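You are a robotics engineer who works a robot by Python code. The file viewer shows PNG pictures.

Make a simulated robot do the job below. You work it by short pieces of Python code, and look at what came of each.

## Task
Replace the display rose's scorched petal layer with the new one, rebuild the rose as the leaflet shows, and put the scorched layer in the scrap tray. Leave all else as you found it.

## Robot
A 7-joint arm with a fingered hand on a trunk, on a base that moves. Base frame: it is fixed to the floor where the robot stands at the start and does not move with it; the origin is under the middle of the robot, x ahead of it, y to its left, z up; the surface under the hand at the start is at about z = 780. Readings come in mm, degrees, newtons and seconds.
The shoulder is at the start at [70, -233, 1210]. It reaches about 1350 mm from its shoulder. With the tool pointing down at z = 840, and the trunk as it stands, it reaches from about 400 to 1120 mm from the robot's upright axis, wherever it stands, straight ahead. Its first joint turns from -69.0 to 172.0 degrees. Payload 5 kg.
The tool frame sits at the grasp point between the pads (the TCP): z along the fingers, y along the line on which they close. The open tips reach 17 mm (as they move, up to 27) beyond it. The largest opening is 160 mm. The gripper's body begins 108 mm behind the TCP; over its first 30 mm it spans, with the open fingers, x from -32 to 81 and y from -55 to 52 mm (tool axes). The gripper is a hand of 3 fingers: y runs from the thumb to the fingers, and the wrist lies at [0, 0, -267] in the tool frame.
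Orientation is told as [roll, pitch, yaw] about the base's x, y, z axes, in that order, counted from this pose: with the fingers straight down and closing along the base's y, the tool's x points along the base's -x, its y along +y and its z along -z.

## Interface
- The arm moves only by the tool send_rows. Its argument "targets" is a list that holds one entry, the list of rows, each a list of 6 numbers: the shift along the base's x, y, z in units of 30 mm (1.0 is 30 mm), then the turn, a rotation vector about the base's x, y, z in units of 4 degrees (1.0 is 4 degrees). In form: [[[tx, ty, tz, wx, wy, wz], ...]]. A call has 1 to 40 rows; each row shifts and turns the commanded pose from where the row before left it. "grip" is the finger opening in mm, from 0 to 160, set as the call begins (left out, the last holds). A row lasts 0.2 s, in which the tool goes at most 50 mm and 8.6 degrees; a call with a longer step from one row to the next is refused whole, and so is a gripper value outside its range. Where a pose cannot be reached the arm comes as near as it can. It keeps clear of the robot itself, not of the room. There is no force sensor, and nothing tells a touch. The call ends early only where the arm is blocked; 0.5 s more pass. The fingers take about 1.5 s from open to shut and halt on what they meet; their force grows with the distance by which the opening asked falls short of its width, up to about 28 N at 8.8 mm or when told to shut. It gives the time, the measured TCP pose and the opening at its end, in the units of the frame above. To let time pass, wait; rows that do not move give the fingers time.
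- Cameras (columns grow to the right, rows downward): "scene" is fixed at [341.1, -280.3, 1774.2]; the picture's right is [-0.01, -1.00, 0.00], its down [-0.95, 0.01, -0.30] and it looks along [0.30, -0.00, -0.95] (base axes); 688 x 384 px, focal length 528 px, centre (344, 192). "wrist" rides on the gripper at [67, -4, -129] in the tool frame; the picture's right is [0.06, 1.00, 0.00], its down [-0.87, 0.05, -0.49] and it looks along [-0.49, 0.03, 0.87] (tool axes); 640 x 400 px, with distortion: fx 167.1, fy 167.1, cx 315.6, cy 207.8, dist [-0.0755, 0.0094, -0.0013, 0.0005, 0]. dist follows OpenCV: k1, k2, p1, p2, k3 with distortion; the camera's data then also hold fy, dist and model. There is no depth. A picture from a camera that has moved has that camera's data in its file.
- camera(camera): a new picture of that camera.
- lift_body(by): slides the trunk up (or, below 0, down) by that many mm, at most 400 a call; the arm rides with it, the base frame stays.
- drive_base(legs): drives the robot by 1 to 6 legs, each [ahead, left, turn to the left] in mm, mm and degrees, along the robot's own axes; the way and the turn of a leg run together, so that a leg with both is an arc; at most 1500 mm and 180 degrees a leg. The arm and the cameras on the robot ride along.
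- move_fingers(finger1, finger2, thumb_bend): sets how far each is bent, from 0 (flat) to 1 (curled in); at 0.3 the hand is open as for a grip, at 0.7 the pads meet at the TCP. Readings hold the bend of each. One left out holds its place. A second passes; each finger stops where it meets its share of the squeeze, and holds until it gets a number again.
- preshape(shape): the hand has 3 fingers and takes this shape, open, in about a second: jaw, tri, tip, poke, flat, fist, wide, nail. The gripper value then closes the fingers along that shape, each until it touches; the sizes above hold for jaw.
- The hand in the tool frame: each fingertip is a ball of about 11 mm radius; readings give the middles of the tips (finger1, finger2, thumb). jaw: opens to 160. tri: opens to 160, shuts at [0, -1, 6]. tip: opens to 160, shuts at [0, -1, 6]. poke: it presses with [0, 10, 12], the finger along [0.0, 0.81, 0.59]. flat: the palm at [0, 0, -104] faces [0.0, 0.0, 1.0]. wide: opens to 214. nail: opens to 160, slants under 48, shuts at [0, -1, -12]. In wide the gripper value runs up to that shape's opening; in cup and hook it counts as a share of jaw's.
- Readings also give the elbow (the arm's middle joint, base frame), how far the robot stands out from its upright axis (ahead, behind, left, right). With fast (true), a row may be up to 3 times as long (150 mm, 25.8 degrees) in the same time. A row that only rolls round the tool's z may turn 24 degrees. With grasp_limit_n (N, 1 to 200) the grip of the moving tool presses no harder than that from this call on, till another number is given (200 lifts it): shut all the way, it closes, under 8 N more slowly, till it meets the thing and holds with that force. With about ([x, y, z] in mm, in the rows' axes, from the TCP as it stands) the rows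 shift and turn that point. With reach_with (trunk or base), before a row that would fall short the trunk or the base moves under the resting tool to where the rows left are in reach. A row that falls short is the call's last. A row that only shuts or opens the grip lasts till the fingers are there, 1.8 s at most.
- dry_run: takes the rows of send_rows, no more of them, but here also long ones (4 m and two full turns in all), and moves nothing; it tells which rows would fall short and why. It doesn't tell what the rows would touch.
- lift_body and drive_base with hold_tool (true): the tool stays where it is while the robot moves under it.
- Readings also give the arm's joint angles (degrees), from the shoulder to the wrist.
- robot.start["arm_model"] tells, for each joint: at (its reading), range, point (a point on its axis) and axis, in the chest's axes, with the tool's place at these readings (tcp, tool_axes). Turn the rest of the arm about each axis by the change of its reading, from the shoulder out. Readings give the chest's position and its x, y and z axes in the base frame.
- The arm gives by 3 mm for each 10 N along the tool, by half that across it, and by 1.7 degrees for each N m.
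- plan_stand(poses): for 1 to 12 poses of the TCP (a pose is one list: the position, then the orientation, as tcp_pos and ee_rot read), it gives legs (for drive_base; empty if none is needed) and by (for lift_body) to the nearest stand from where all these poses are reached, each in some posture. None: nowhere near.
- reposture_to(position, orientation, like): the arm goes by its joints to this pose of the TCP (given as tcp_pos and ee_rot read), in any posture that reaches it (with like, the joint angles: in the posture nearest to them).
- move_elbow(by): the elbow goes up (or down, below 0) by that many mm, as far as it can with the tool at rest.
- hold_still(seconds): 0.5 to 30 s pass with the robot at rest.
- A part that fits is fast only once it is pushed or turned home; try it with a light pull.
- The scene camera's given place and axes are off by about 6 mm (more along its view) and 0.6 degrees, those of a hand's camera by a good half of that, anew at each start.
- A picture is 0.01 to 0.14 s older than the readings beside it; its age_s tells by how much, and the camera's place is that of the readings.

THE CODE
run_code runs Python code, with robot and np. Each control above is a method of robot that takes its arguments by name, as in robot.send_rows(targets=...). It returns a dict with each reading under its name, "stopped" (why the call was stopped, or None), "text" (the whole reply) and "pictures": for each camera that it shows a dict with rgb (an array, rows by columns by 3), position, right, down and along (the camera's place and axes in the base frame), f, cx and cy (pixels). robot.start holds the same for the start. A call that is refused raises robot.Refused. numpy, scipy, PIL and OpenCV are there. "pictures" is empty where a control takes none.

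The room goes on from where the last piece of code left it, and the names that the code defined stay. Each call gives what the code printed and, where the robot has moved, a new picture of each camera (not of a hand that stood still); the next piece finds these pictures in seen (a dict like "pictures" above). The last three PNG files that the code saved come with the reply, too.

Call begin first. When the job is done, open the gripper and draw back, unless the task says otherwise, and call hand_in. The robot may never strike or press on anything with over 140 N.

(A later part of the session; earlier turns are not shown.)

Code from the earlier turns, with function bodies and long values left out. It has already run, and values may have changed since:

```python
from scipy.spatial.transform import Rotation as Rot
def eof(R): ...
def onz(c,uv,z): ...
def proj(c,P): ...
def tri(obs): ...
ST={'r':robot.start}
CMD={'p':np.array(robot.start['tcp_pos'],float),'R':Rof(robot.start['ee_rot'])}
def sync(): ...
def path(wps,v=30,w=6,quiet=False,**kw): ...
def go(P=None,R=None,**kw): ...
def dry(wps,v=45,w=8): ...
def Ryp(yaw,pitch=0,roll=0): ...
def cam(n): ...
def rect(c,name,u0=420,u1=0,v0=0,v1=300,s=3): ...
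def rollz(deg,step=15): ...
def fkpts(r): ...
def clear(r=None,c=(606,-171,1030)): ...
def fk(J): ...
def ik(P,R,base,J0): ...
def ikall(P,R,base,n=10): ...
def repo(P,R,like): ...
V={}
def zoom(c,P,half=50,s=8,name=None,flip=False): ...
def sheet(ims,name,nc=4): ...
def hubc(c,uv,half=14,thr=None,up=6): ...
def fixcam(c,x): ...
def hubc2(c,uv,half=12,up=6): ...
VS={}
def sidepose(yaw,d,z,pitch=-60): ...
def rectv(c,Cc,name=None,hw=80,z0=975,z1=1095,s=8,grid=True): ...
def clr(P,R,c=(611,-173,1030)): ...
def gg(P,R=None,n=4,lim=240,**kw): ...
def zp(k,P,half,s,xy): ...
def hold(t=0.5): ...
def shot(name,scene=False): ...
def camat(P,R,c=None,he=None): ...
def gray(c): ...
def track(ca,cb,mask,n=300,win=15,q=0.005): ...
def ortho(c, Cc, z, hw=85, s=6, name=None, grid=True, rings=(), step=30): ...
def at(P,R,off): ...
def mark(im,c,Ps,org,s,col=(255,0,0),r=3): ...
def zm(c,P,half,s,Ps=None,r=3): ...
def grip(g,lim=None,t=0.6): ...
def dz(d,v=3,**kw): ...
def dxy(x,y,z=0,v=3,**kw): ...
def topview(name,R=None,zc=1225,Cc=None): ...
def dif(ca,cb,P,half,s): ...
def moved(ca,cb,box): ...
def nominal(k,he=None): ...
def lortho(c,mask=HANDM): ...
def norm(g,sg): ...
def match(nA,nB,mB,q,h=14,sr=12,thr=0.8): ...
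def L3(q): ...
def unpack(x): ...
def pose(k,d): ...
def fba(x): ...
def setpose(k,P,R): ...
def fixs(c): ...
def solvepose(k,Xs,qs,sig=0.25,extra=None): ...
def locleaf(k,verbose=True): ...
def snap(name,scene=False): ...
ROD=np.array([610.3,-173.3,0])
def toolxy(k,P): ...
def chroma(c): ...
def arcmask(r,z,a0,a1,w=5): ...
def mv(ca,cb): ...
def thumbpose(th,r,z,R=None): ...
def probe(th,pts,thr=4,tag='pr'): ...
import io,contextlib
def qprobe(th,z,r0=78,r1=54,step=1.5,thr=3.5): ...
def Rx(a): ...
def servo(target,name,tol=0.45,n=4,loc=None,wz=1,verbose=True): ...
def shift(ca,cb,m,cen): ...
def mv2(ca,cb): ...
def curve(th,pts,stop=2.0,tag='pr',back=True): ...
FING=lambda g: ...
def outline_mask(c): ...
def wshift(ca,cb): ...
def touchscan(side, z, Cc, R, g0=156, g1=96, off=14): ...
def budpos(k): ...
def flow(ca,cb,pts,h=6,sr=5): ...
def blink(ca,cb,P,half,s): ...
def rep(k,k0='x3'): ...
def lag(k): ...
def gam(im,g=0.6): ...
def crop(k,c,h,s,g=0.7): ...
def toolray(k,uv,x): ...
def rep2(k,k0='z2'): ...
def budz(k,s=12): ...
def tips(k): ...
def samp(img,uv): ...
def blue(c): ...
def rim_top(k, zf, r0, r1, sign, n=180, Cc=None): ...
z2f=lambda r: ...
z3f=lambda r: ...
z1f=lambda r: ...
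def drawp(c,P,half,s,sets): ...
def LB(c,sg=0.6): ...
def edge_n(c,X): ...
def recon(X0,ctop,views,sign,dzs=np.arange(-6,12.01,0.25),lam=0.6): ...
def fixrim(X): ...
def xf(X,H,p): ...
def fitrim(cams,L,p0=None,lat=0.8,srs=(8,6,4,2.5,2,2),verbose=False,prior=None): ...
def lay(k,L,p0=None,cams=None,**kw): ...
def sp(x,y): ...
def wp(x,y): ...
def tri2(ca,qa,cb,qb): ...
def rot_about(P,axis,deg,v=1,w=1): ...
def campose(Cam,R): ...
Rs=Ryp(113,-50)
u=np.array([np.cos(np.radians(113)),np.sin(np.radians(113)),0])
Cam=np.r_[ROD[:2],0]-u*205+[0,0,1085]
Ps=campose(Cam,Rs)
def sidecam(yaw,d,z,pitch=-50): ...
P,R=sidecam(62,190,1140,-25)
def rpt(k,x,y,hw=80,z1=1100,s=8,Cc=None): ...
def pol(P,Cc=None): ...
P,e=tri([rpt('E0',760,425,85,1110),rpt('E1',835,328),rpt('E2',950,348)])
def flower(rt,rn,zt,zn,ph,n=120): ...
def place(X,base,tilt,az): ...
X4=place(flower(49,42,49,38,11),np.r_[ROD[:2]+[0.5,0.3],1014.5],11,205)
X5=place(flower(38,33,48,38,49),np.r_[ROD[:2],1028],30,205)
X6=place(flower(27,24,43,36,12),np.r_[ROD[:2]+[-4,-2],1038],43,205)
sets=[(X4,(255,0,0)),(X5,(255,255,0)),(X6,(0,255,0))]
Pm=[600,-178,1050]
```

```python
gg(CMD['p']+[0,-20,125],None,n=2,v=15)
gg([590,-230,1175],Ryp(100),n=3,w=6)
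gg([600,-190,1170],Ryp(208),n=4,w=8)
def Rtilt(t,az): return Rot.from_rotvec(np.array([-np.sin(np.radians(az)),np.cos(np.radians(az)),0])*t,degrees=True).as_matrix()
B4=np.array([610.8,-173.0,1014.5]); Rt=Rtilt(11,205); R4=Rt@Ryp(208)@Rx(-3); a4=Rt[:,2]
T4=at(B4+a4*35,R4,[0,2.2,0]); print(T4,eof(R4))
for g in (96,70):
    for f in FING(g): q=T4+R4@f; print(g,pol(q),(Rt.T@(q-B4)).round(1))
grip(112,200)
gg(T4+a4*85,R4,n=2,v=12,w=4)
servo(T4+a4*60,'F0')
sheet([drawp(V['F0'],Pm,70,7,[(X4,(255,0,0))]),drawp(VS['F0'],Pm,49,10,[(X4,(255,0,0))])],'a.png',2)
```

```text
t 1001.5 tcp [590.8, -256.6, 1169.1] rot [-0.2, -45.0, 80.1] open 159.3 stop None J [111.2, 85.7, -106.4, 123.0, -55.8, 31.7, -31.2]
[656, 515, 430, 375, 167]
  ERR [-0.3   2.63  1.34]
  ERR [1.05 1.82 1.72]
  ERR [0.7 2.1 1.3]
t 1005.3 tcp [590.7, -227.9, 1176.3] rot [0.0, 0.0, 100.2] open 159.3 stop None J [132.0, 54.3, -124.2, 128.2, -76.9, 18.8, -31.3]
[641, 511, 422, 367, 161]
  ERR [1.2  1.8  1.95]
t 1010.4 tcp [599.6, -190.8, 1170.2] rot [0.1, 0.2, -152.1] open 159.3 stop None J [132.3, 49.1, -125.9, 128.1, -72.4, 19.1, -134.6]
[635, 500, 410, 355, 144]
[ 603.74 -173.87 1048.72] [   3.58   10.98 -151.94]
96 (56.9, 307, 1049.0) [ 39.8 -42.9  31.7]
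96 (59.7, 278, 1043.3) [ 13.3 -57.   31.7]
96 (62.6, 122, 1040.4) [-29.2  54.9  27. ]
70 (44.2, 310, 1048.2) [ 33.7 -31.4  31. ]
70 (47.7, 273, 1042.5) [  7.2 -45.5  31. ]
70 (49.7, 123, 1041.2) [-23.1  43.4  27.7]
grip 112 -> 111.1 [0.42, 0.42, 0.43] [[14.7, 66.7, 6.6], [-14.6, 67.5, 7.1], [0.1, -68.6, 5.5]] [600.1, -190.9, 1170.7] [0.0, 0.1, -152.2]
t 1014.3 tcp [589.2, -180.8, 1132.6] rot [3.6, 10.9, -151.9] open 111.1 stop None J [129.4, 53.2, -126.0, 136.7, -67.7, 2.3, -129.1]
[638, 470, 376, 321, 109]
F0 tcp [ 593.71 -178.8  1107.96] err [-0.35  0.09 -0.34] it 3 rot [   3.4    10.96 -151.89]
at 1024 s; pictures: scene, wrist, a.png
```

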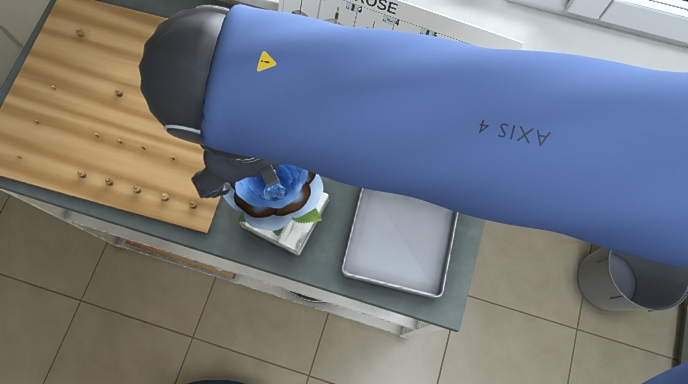

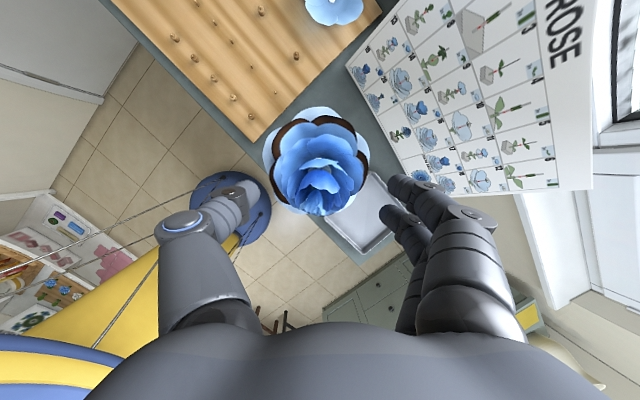

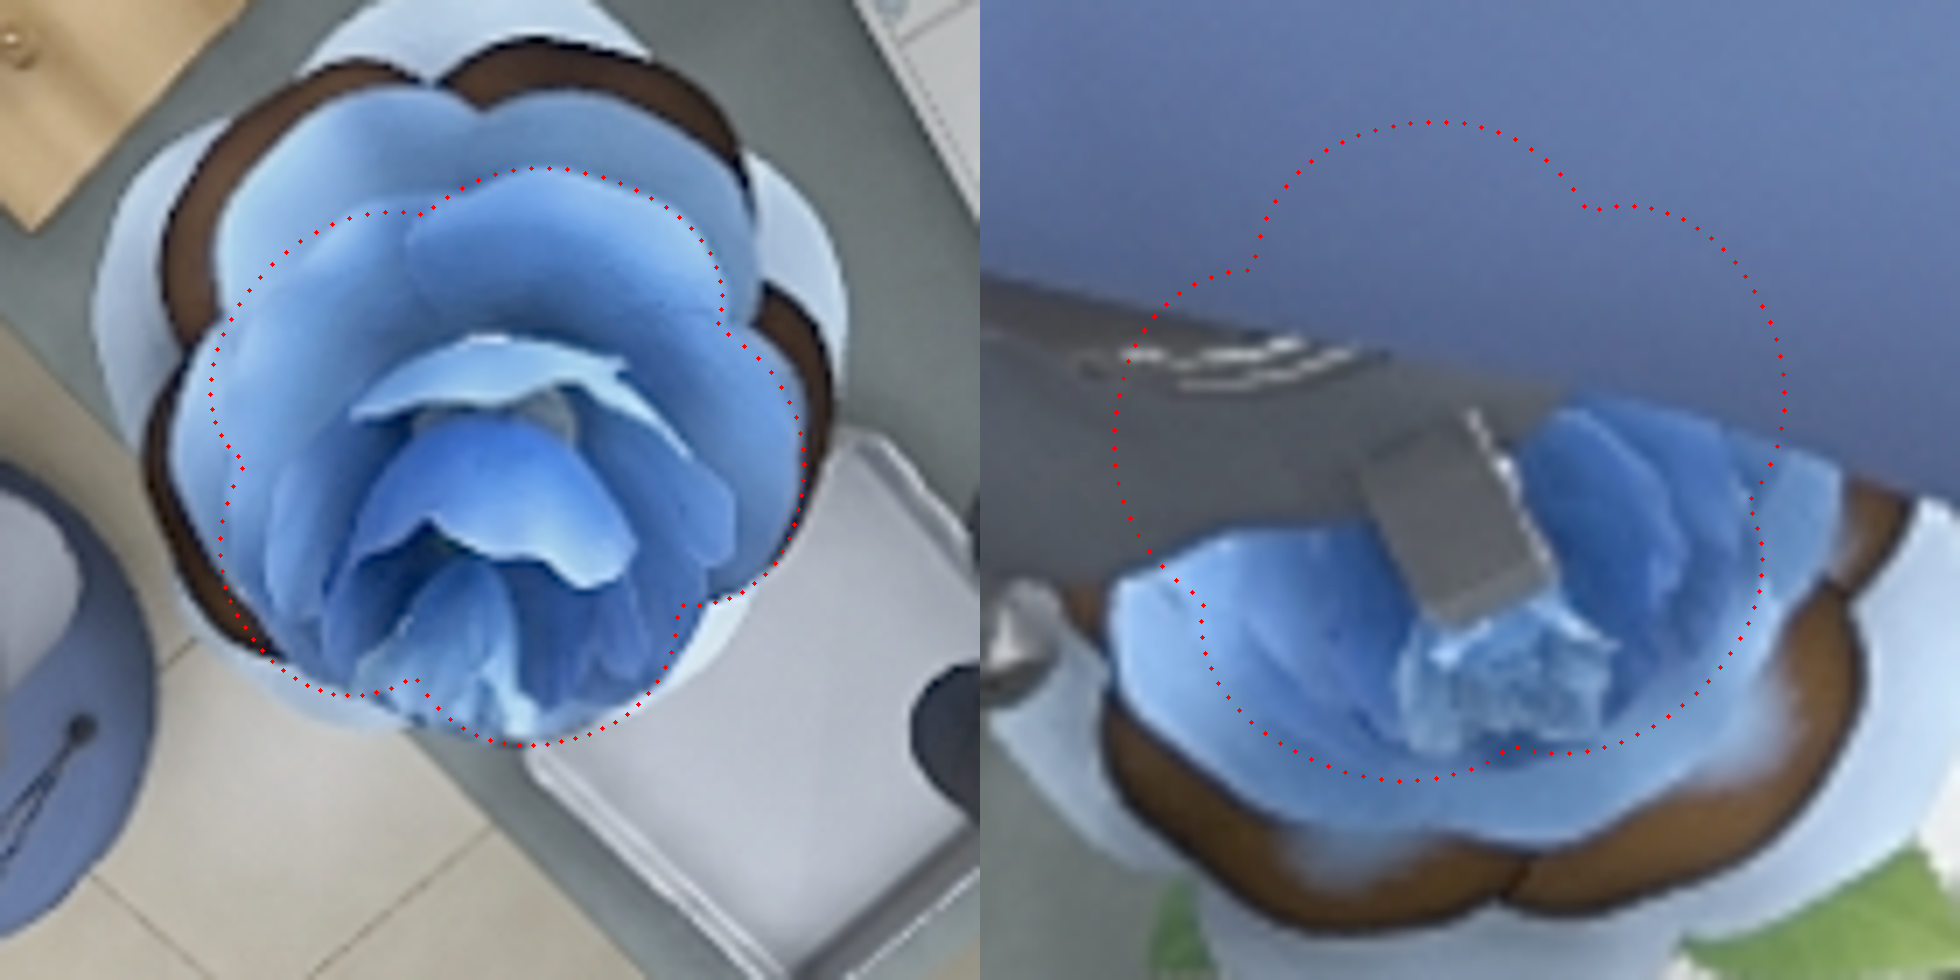

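```python
grip(104,200)
go(CMD['p']-a4*40,None,v=6,quiet=True); go(CMD['p']-a4*17,None,v=3,quiet=True)
servo(T4,'F1')
FP4=[tuple(np.round(proj(V['F1'],p)[0]).astype(int)) for p in [X4[16],X4[112],X4[88]]]
im=drawp(V['F1'],(322,205),95,5,[(X4,(255,0,0))]); im.save('a.png'); print(FP4)
zm(VS['F1'],Pm,55,8).save('b.png')
```

```text
grip 104 -> 102.7 [0.44, 0.44, 0.45] [[15.5, 62.0, 7.6], [-14.6, 61.5, 6.8], [0.6, -63.3, 5.5]] [593.5, -179.6, 1108.9] [3.6, 11.0, -151.9]
  ERR [-0.2   0.37  3.12]
F1 tcp [ 603.98 -173.71 1048.45] err [-0.24 -0.16  0.28] it 1 rot [   3.4    11.   -151.87]
[(np.int64(310), np.int64(152)), (np.int64(369), np.int64(173)), (np.int64(359), np.int64(224))]
at 1031 s; pictures: scene, wrist, a.png, b.png
```

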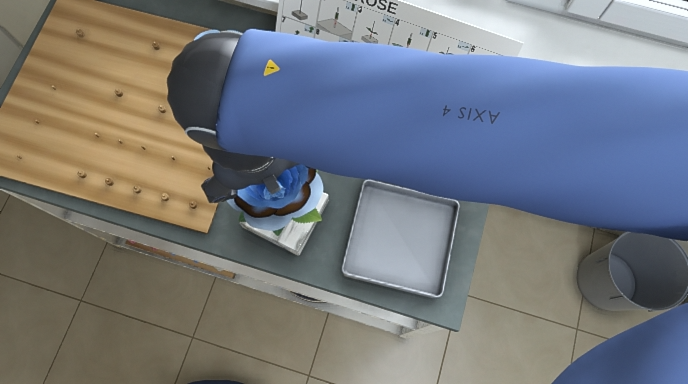

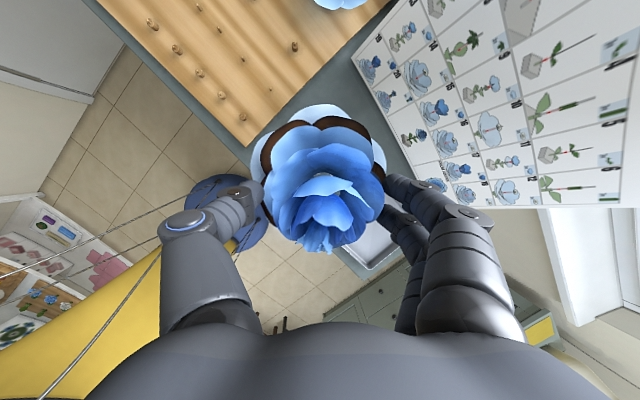

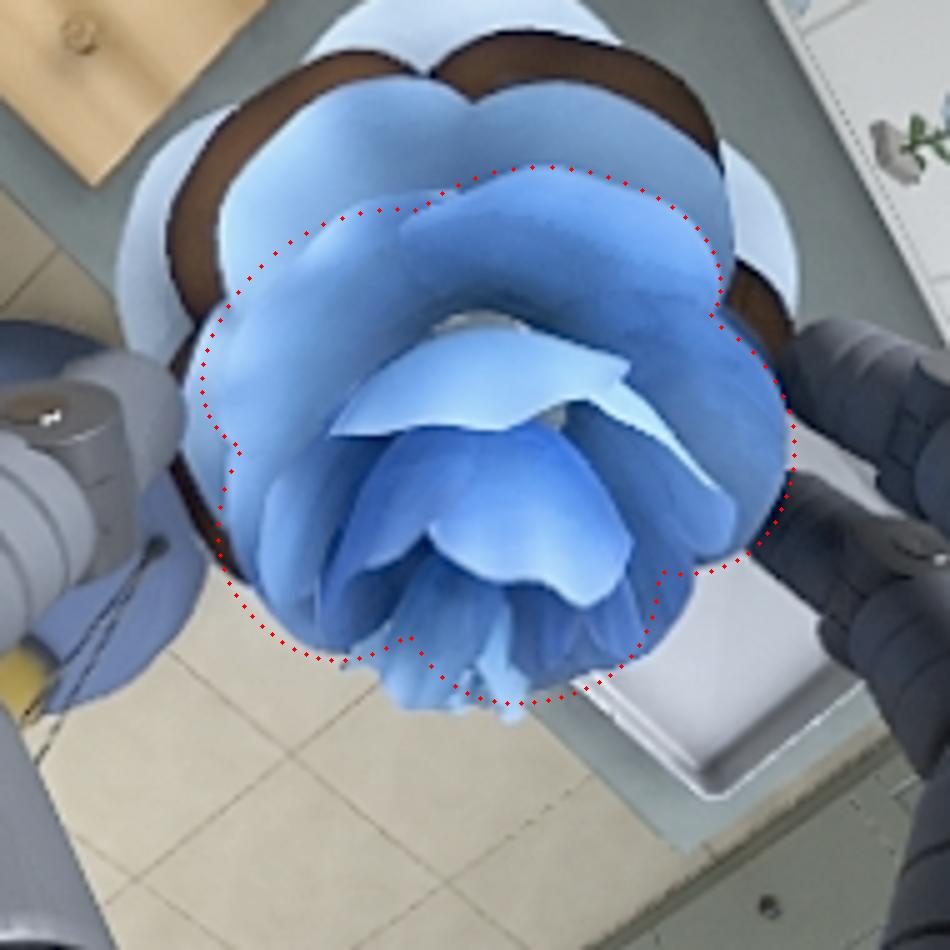

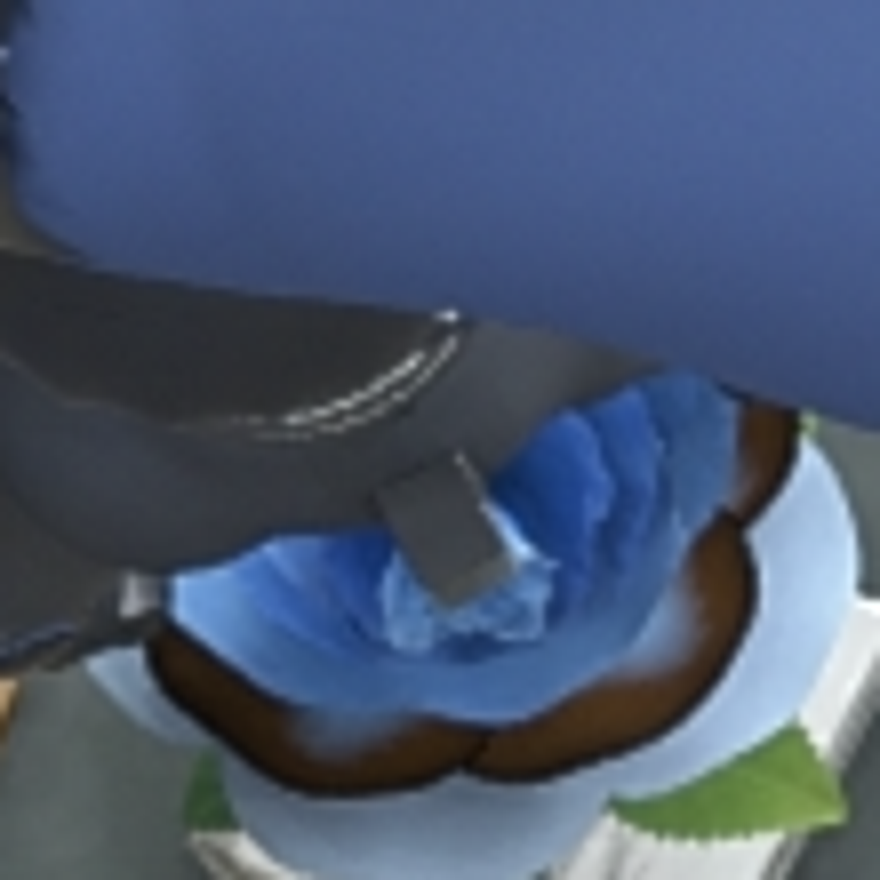

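```python
go(CMD['p']+R4[:,1]*0.8,None,v=1,quiet=True)
shot('F2',True)
WP=[(316,149),(371,171),(352,184),(313,217),(329,246),(321,130),(420,100)]
def repw(k,k0): print('   ',[None if a is None else tuple(map(float,a)) for a in flow(V[k0],V[k],WP,h=7,sr=10)])
for g in [96,90,85,80]:
    with contextlib.redirect_stdout(io.StringIO()): grip(g,3)
    k='Fg%d'%g; shot(k,True); locleaf(k,False); print(g,ST['r']['opening'],tips(k)); repw(k,'F2')
    f=flow(V['F2'],V[k],WP[:3],h=7,sr=10)
    if any(a is None or np.abs(a).max()>2.5 for a in f): break
gam(zm(V[k],(322,205),95,5),0.8).save('a.png')
```

```text
96 96.1 [(57.5, 308, 1049.0), (58.8, 278, 1043.6), (62.2, 122, 1040.3)]
    [(0.0, -0.0), (-0.1, 0.1), (-0.0, -0.0), (0.0, 0.0), (0.0, -0.0), (0.1, -0.0), (0.0, 0.0)]
90 90.1 [(53.4, 308, 1048.6), (56.3, 277, 1043.1), (58.5, 122, 1039.9)]
    [(0.0, -0.0), (-0.1, 0.1), (-0.0, -0.0), (0.0, -0.0), (0.1, 0.0), (0.1, -0.0), (0.1, 0.0)]
85 85.5 [(51.0, 310, 1048.0), (53.7, 276, 1042.9), (57.1, 122, 1039.7)]
    [(-2.7, -2.1), (-8.0, -3.2), (-5.9, 7.7), None, None, (-0.1, -0.1), (0.0, 0.0)]
at 1039 s; pictures: scene, wrist, a.png
```

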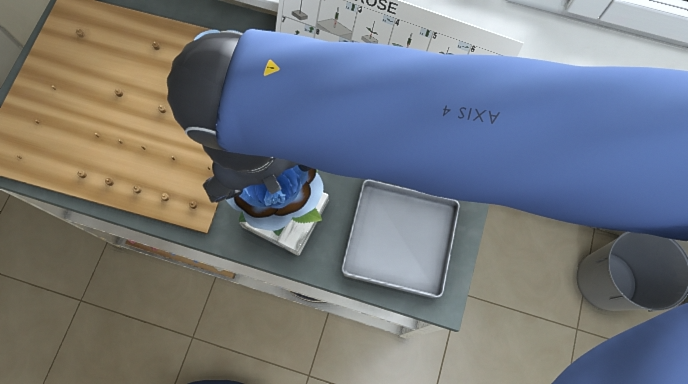

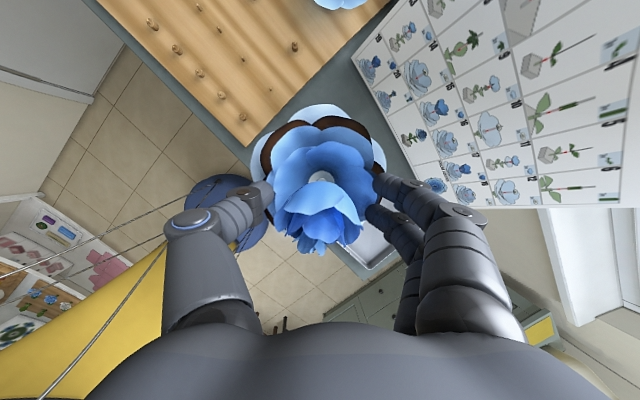

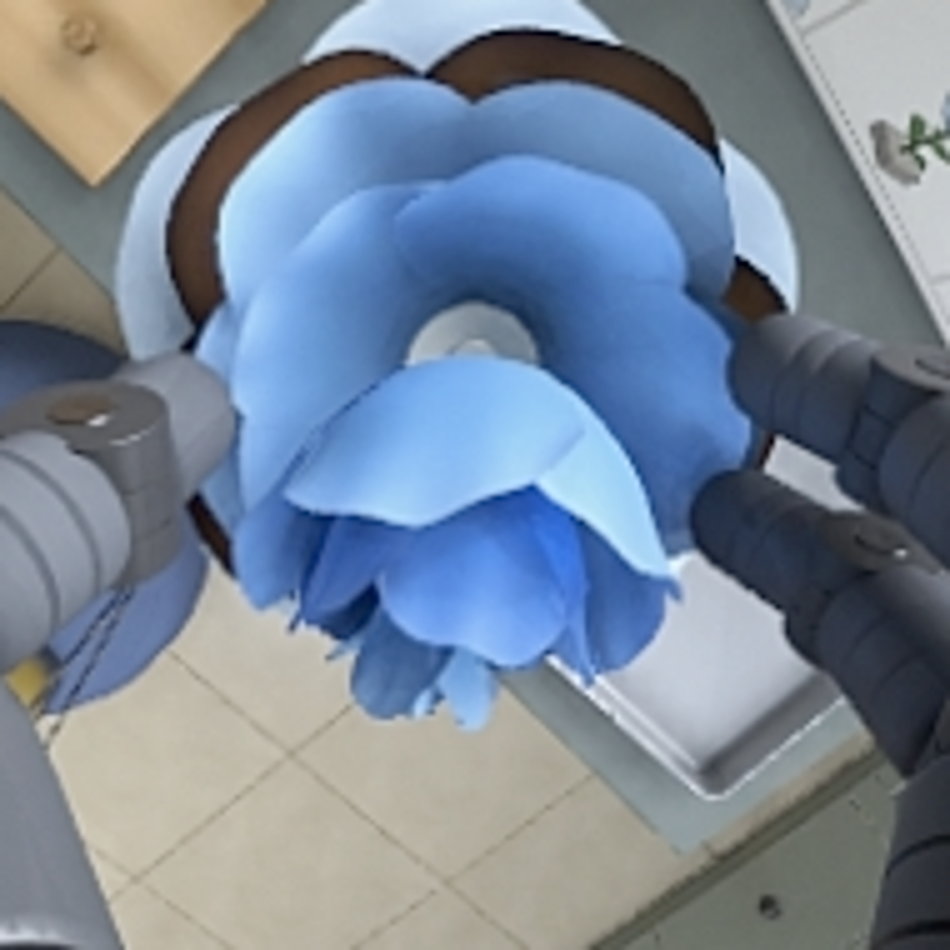

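```python
sheet([gam(zm(VS[k],Pm,50,9),0.8) for k in ['Fg90','Fg85']],'a.png',2)
ims=[]
for dzz,t in [(-10,8),(-15,5),(-19,0)]:
    X=place(flower(48,42,47,37,13),np.r_[ROD[:2],1014.5+dzz],t,190); ims.append(drawp(V['Fg85'],(322,200),65,7,[(X,(255,0,0))]))
ims.append(gam(zm(V['Fg90'],(322,200),65,7),0.75))
sheet(ims,'b.png',2)
```

```text
at 1039 s; pictures: a.png, b.png
```

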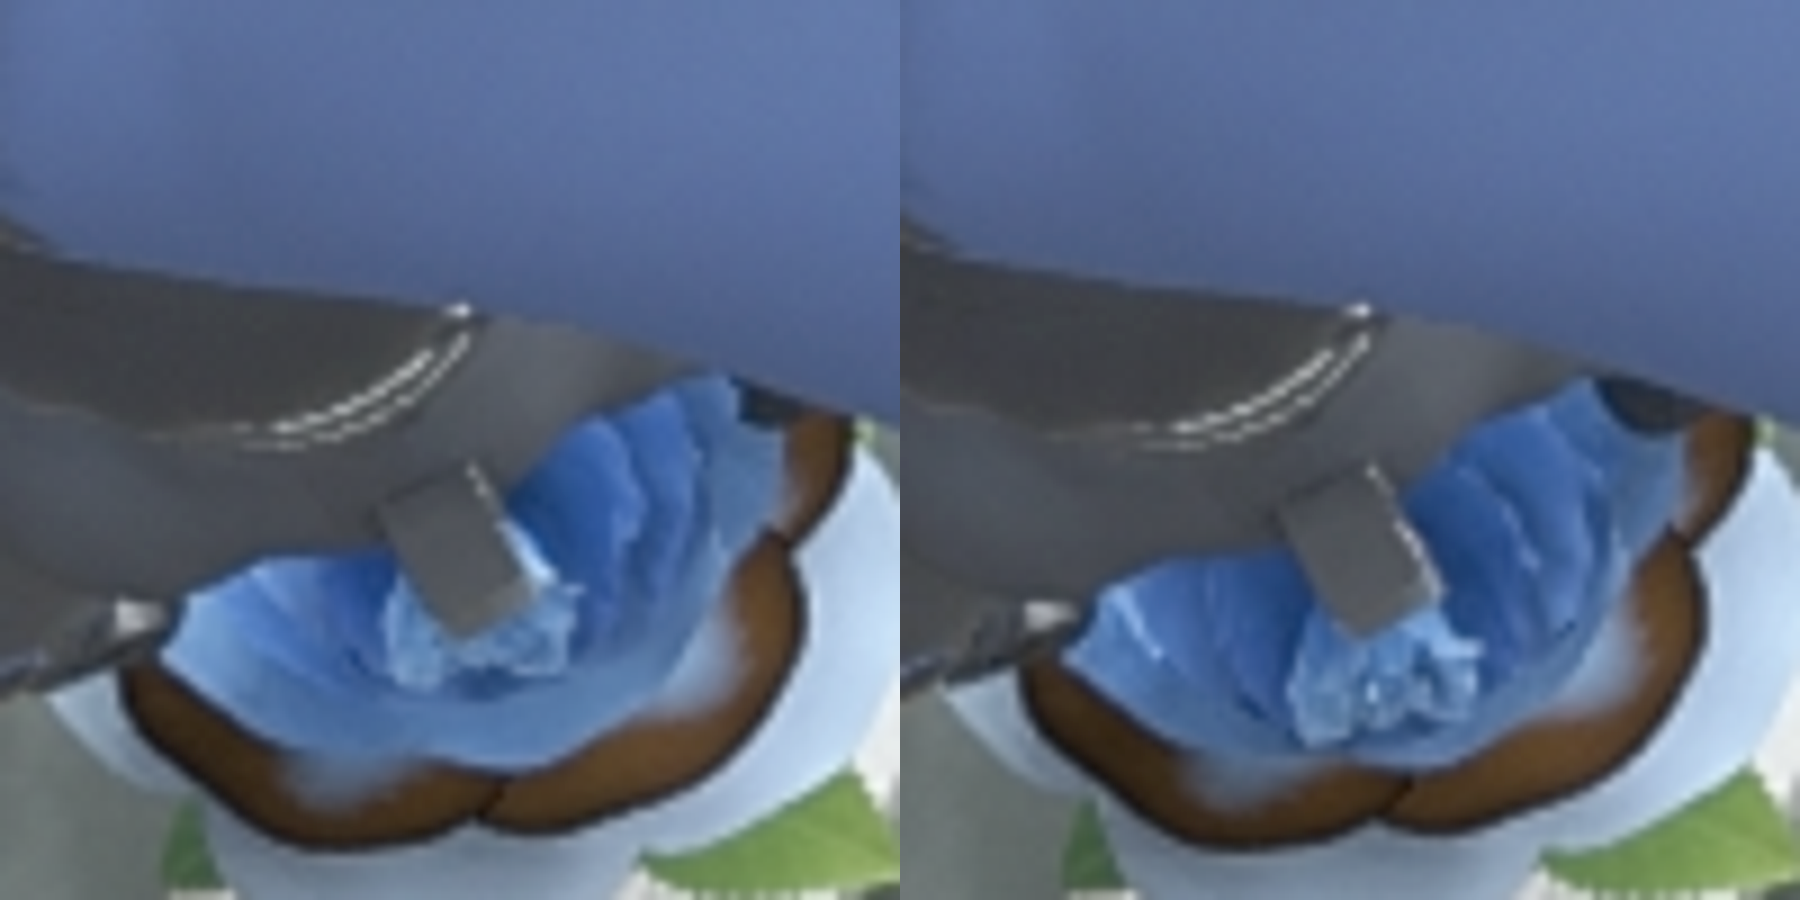

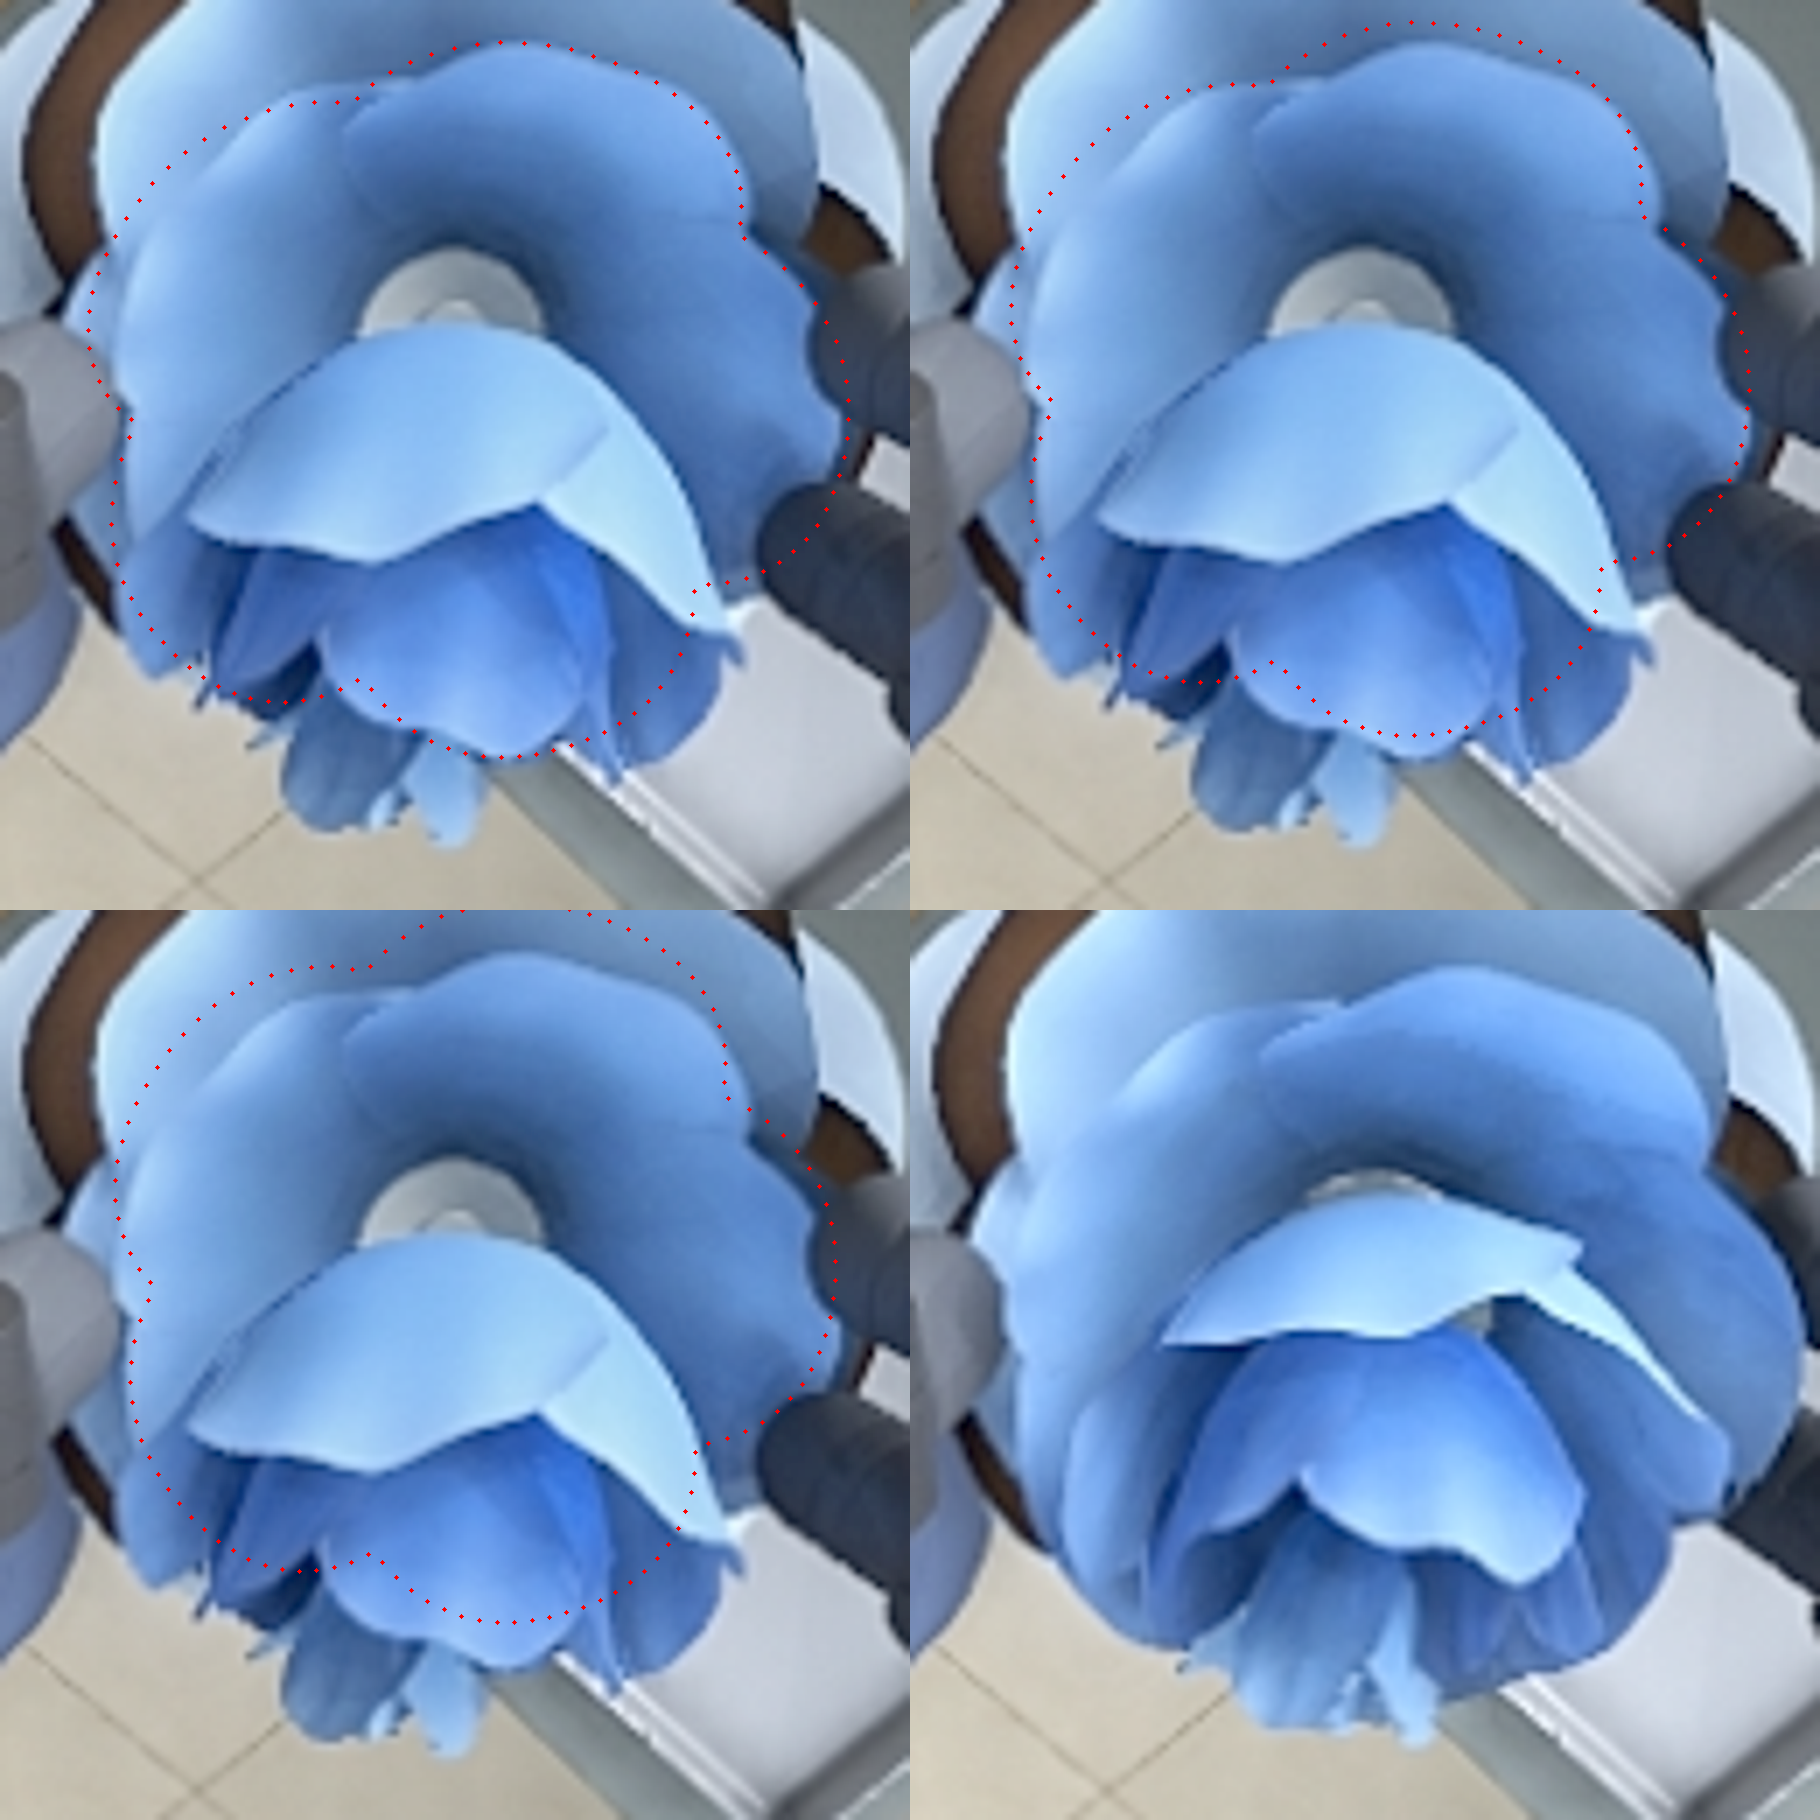

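```python
grip(95,3); grip(112,3)
shot('G0',True)
go(CMD['p']+a4*25,None,v=4,quiet=True); go(CMD['p']+a4*75,None,v=12,quiet=True)
shot('G1',True); locleaf('G1')
grip(160,200)
gg([600,-190,1170],Ryp(170),n=2,w=8)
P,R=sidecam(108,205,1080)
gg([P[0],P[1],1170],Ryp(108),n=2,w=8)
gg([P[0],P[1],1170],R,n=2,w=6)
gg(P,R,n=2,v=15); shot('G2',True); locleaf('G2')
P,R=sidecam(80,205,1090,-45); gg(P,R,n=2,v=15,w=4); shot('G3',True); locleaf('G3')
rectv(V['G2'],ROD,'a.png',hw=80,z0=990,z1=1100,s=8)
rectv(V['G3'],ROD,'b.png',hw=80,z0=990,z1=1100,s=8)
gam(zm(VS['G3'],Pm,55,9),0.8).save('c.png')
```

```text
grip 95 -> 94.3 [0.46, 0.46, 0.47] [[15.3, 57.9, 6.1], [-14.4, 57.7, 5.9], [0.2, -58.7, 5.1]] [604.5, -175.1, 1048.1] [3.6, 11.0, -151.9]
grip 112 -> 109.5 [0.42, 0.42, 0.43] [[15.2, 66.5, 5.1], [-15.0, 65.7, 5.9], [0.1, -68.0, 4.5]] [604.5, -175.1, 1048.1] [3.6, 11.0, -151.9]
  ERR [0.93 0.16 3.11]
G1 n 73 tcp [ 585.69 -182.84 1146.62] rot [   3.42   11.02 -151.87] sd [0.3  0.31 0.28] rms 0.09
grip 160 -> 159.7 [0.3, 0.3, 0.3] [[14.7, 90.2, 7.7], [-15.3, 91.0, 6.1], [0.3, -92.1, 5.6]] [585.5, -184.9, 1147.0] [3.6, 11.0, -151.9]
  ERR [ 0.9 -0.2  2.4]
t 1049.9 tcp [600.9, -190.2, 1172.4] rot [0.1, -0.2, 170.0] open 159.7 stop None J [128.2, 50.4, -121.1, 127.6, -75.8, 18.3, -97.2]
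[634, 503, 412, 357, 146]
  ERR [0.84 1.38 3.3 ]
t 1052.5 tcp [621.4, -234.8, 1170.7] rot [0.1, -0.2, 108.1] open 159.7 stop None J [129.9, 53.3, -124.7, 123.8, -76.2, 18.1, -42.6]
[638, 504, 416, 362, 157]
t 1055.4 tcp [621.4, -235.8, 1170.5] rot [0.3, -49.9, 108.1] open 159.7 stop None J [117.9, 69.1, -122.3, 107.9, -58.3, 53.2, -59.1]
[639, 484, 412, 358, 157]
t 1058.2 tcp [622.4, -235.5, 1046.1] rot [0.3, -50.1, 108.1] open 159.7 stop None J [106.4, 67.8, -123.3, 105.3, -51.1, 47.7, -63.4]
[622, 395, 328, 274, 65]
G2 no leaflet
  ERR [-0.24  1.35  2.57]
t 1061.4 tcp [590.2, -236.0, 1045.3] rot [0.4, -45.3, 79.9] open 159.7 stop None J [104.2, 82.7, -117.9, 121.5, -42.5, 24.0, -36.5]
[653, 413, 326, 272, 66]
G3 n 29 tcp [ 590.41 -235.25 1046.76] rot [  0.3  -45.41  80.07] sd [0.3  0.29 0.31] rms 0.1
cam [ 675.03 -367.03 1080.88] right [0.95 0.32 0.  ]
cam [ 575.46 -373.52 1093.  ] right [ 0.99 -0.17  0.  ]
at 1062 s; pictures: scene, wrist, a.png, b.png, c.png
```

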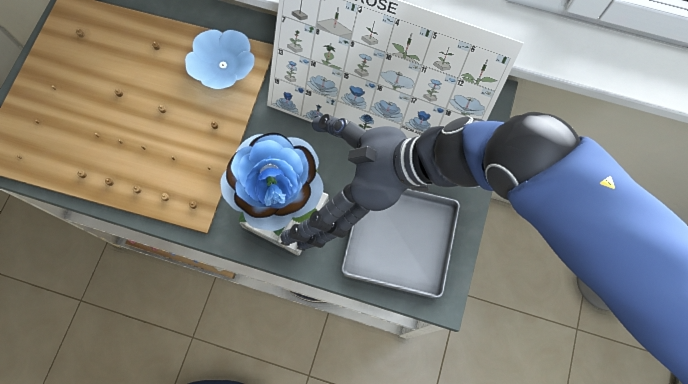

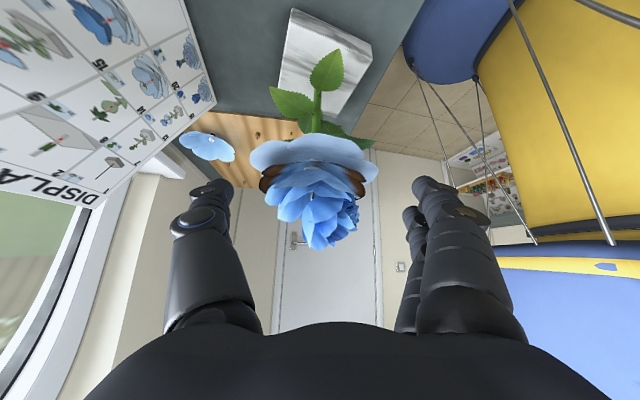

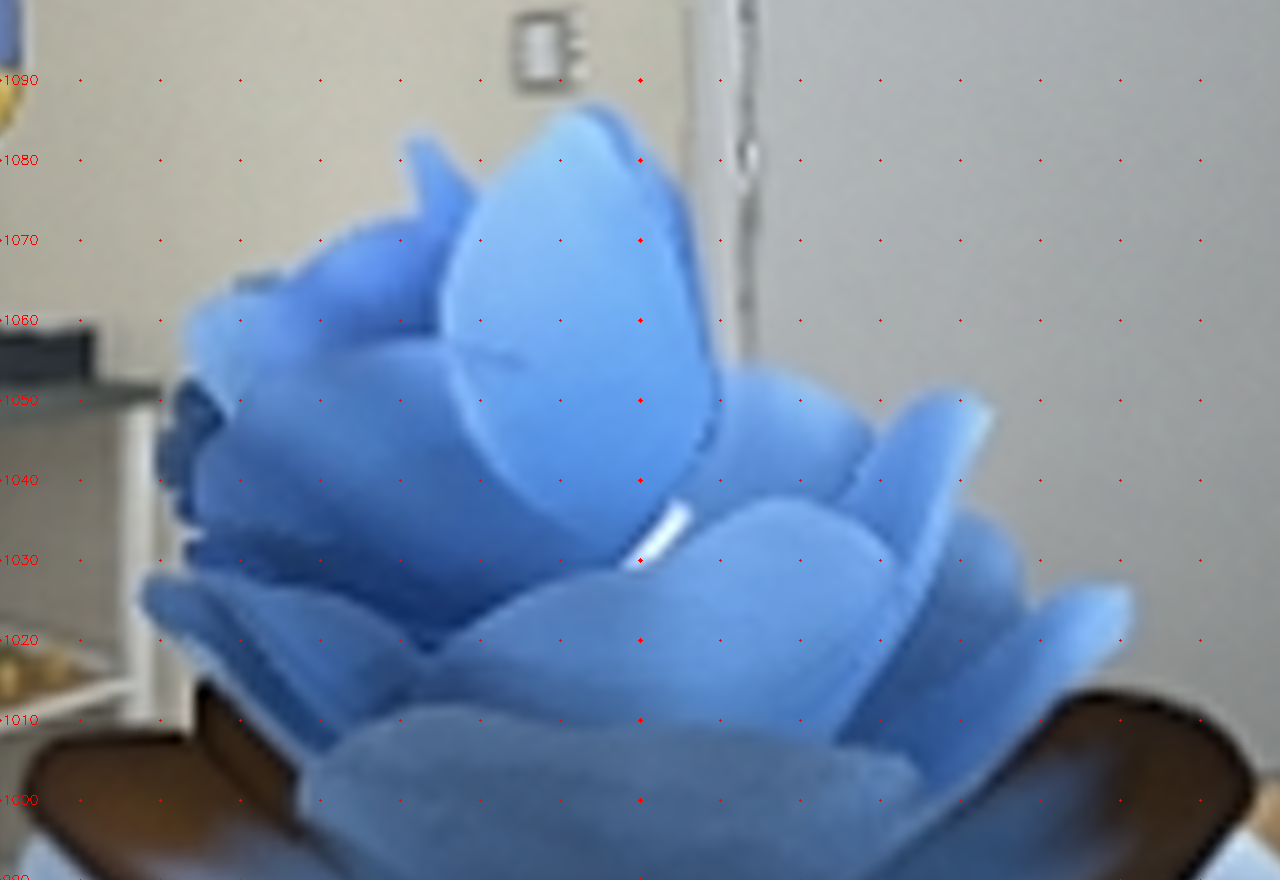

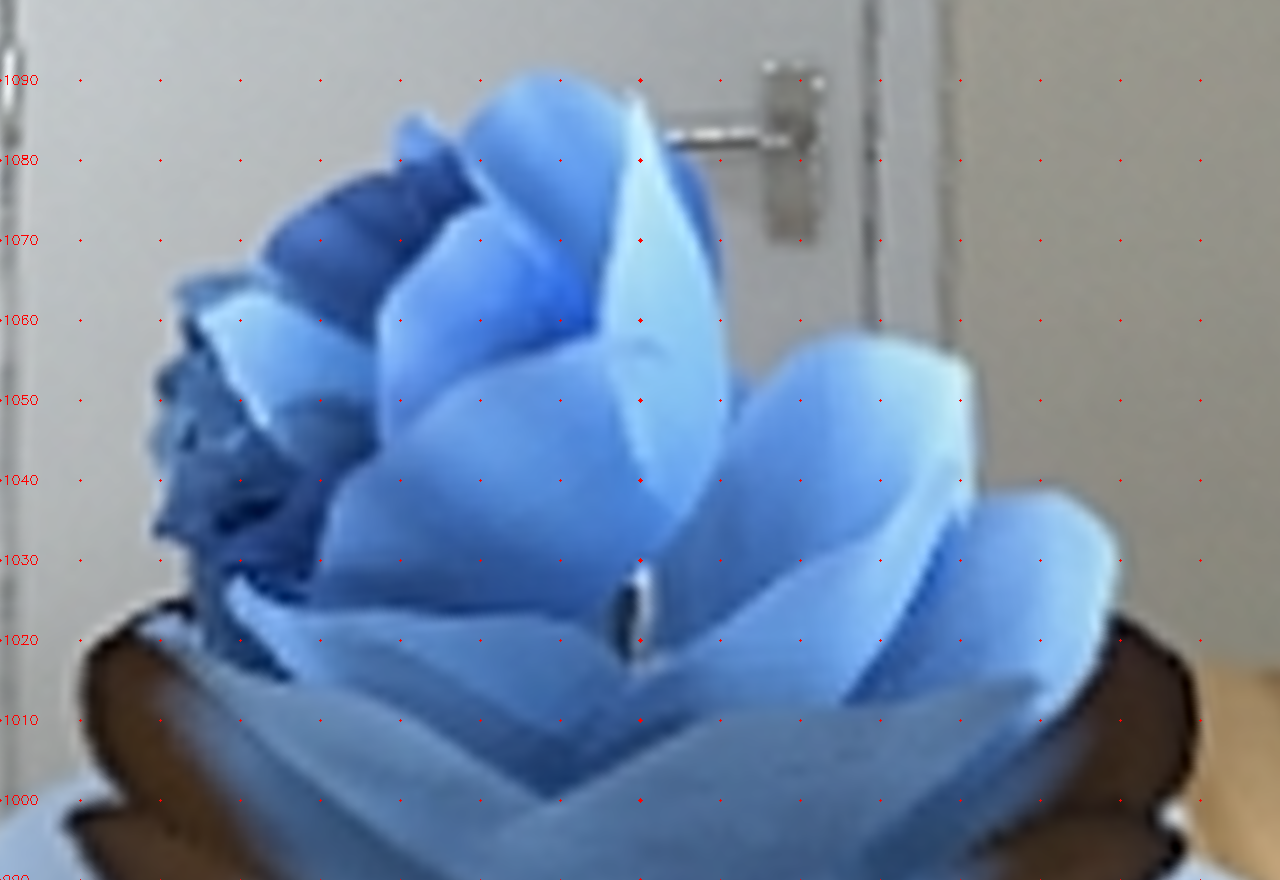

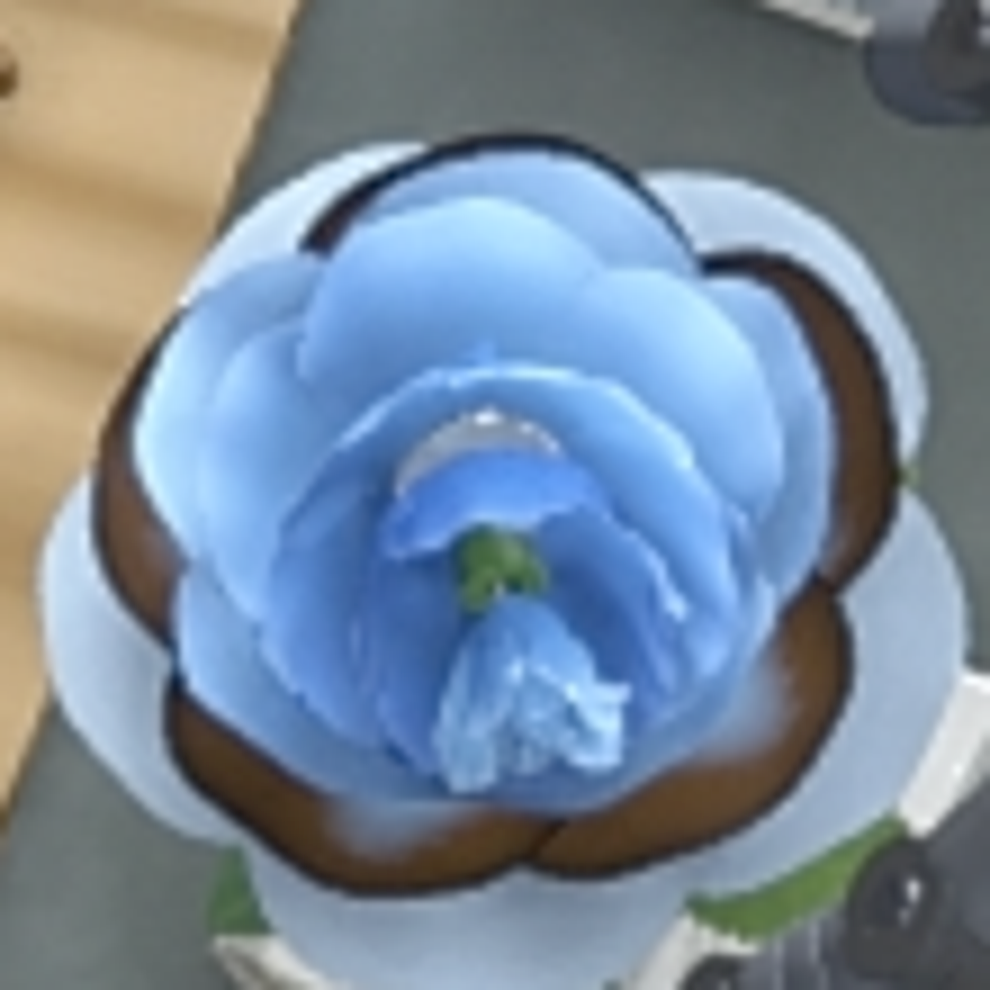

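```python
import inspect
for k in ['G1','G2','G3']:
    c=V[k]; print(k,c['tcp'],eof(c['R']),c['position'])
ims=[gam(zoom(V[k],np.array([ROD[0]-20,ROD[1]-5,1040]),80,6),0.75) for k in ['G1','G2','G3']]
sheet(ims[:2],'a.png',2); ims[2].save('b.png')
gam(zoom(VS['G3'],np.array([ROD[0]-20,ROD[1]-5,1040]),70,7),0.8).save('c.png')
```

```text
G1 [ 585.69 -182.84 1146.62] [   3.42   11.02 -151.87] [ 611.84 -150.42 1287.14]
G2 [ 622.54 -234.81 1045.66] [  0.23 -49.91 108.04] [ 675.03 -367.03 1080.88]
G3 [ 590.41 -235.25 1046.76] [  0.3  -45.41  80.07] [ 575.46 -373.52 1093.  ]
at 1062 s; pictures: a.png, b.png, c.png
```

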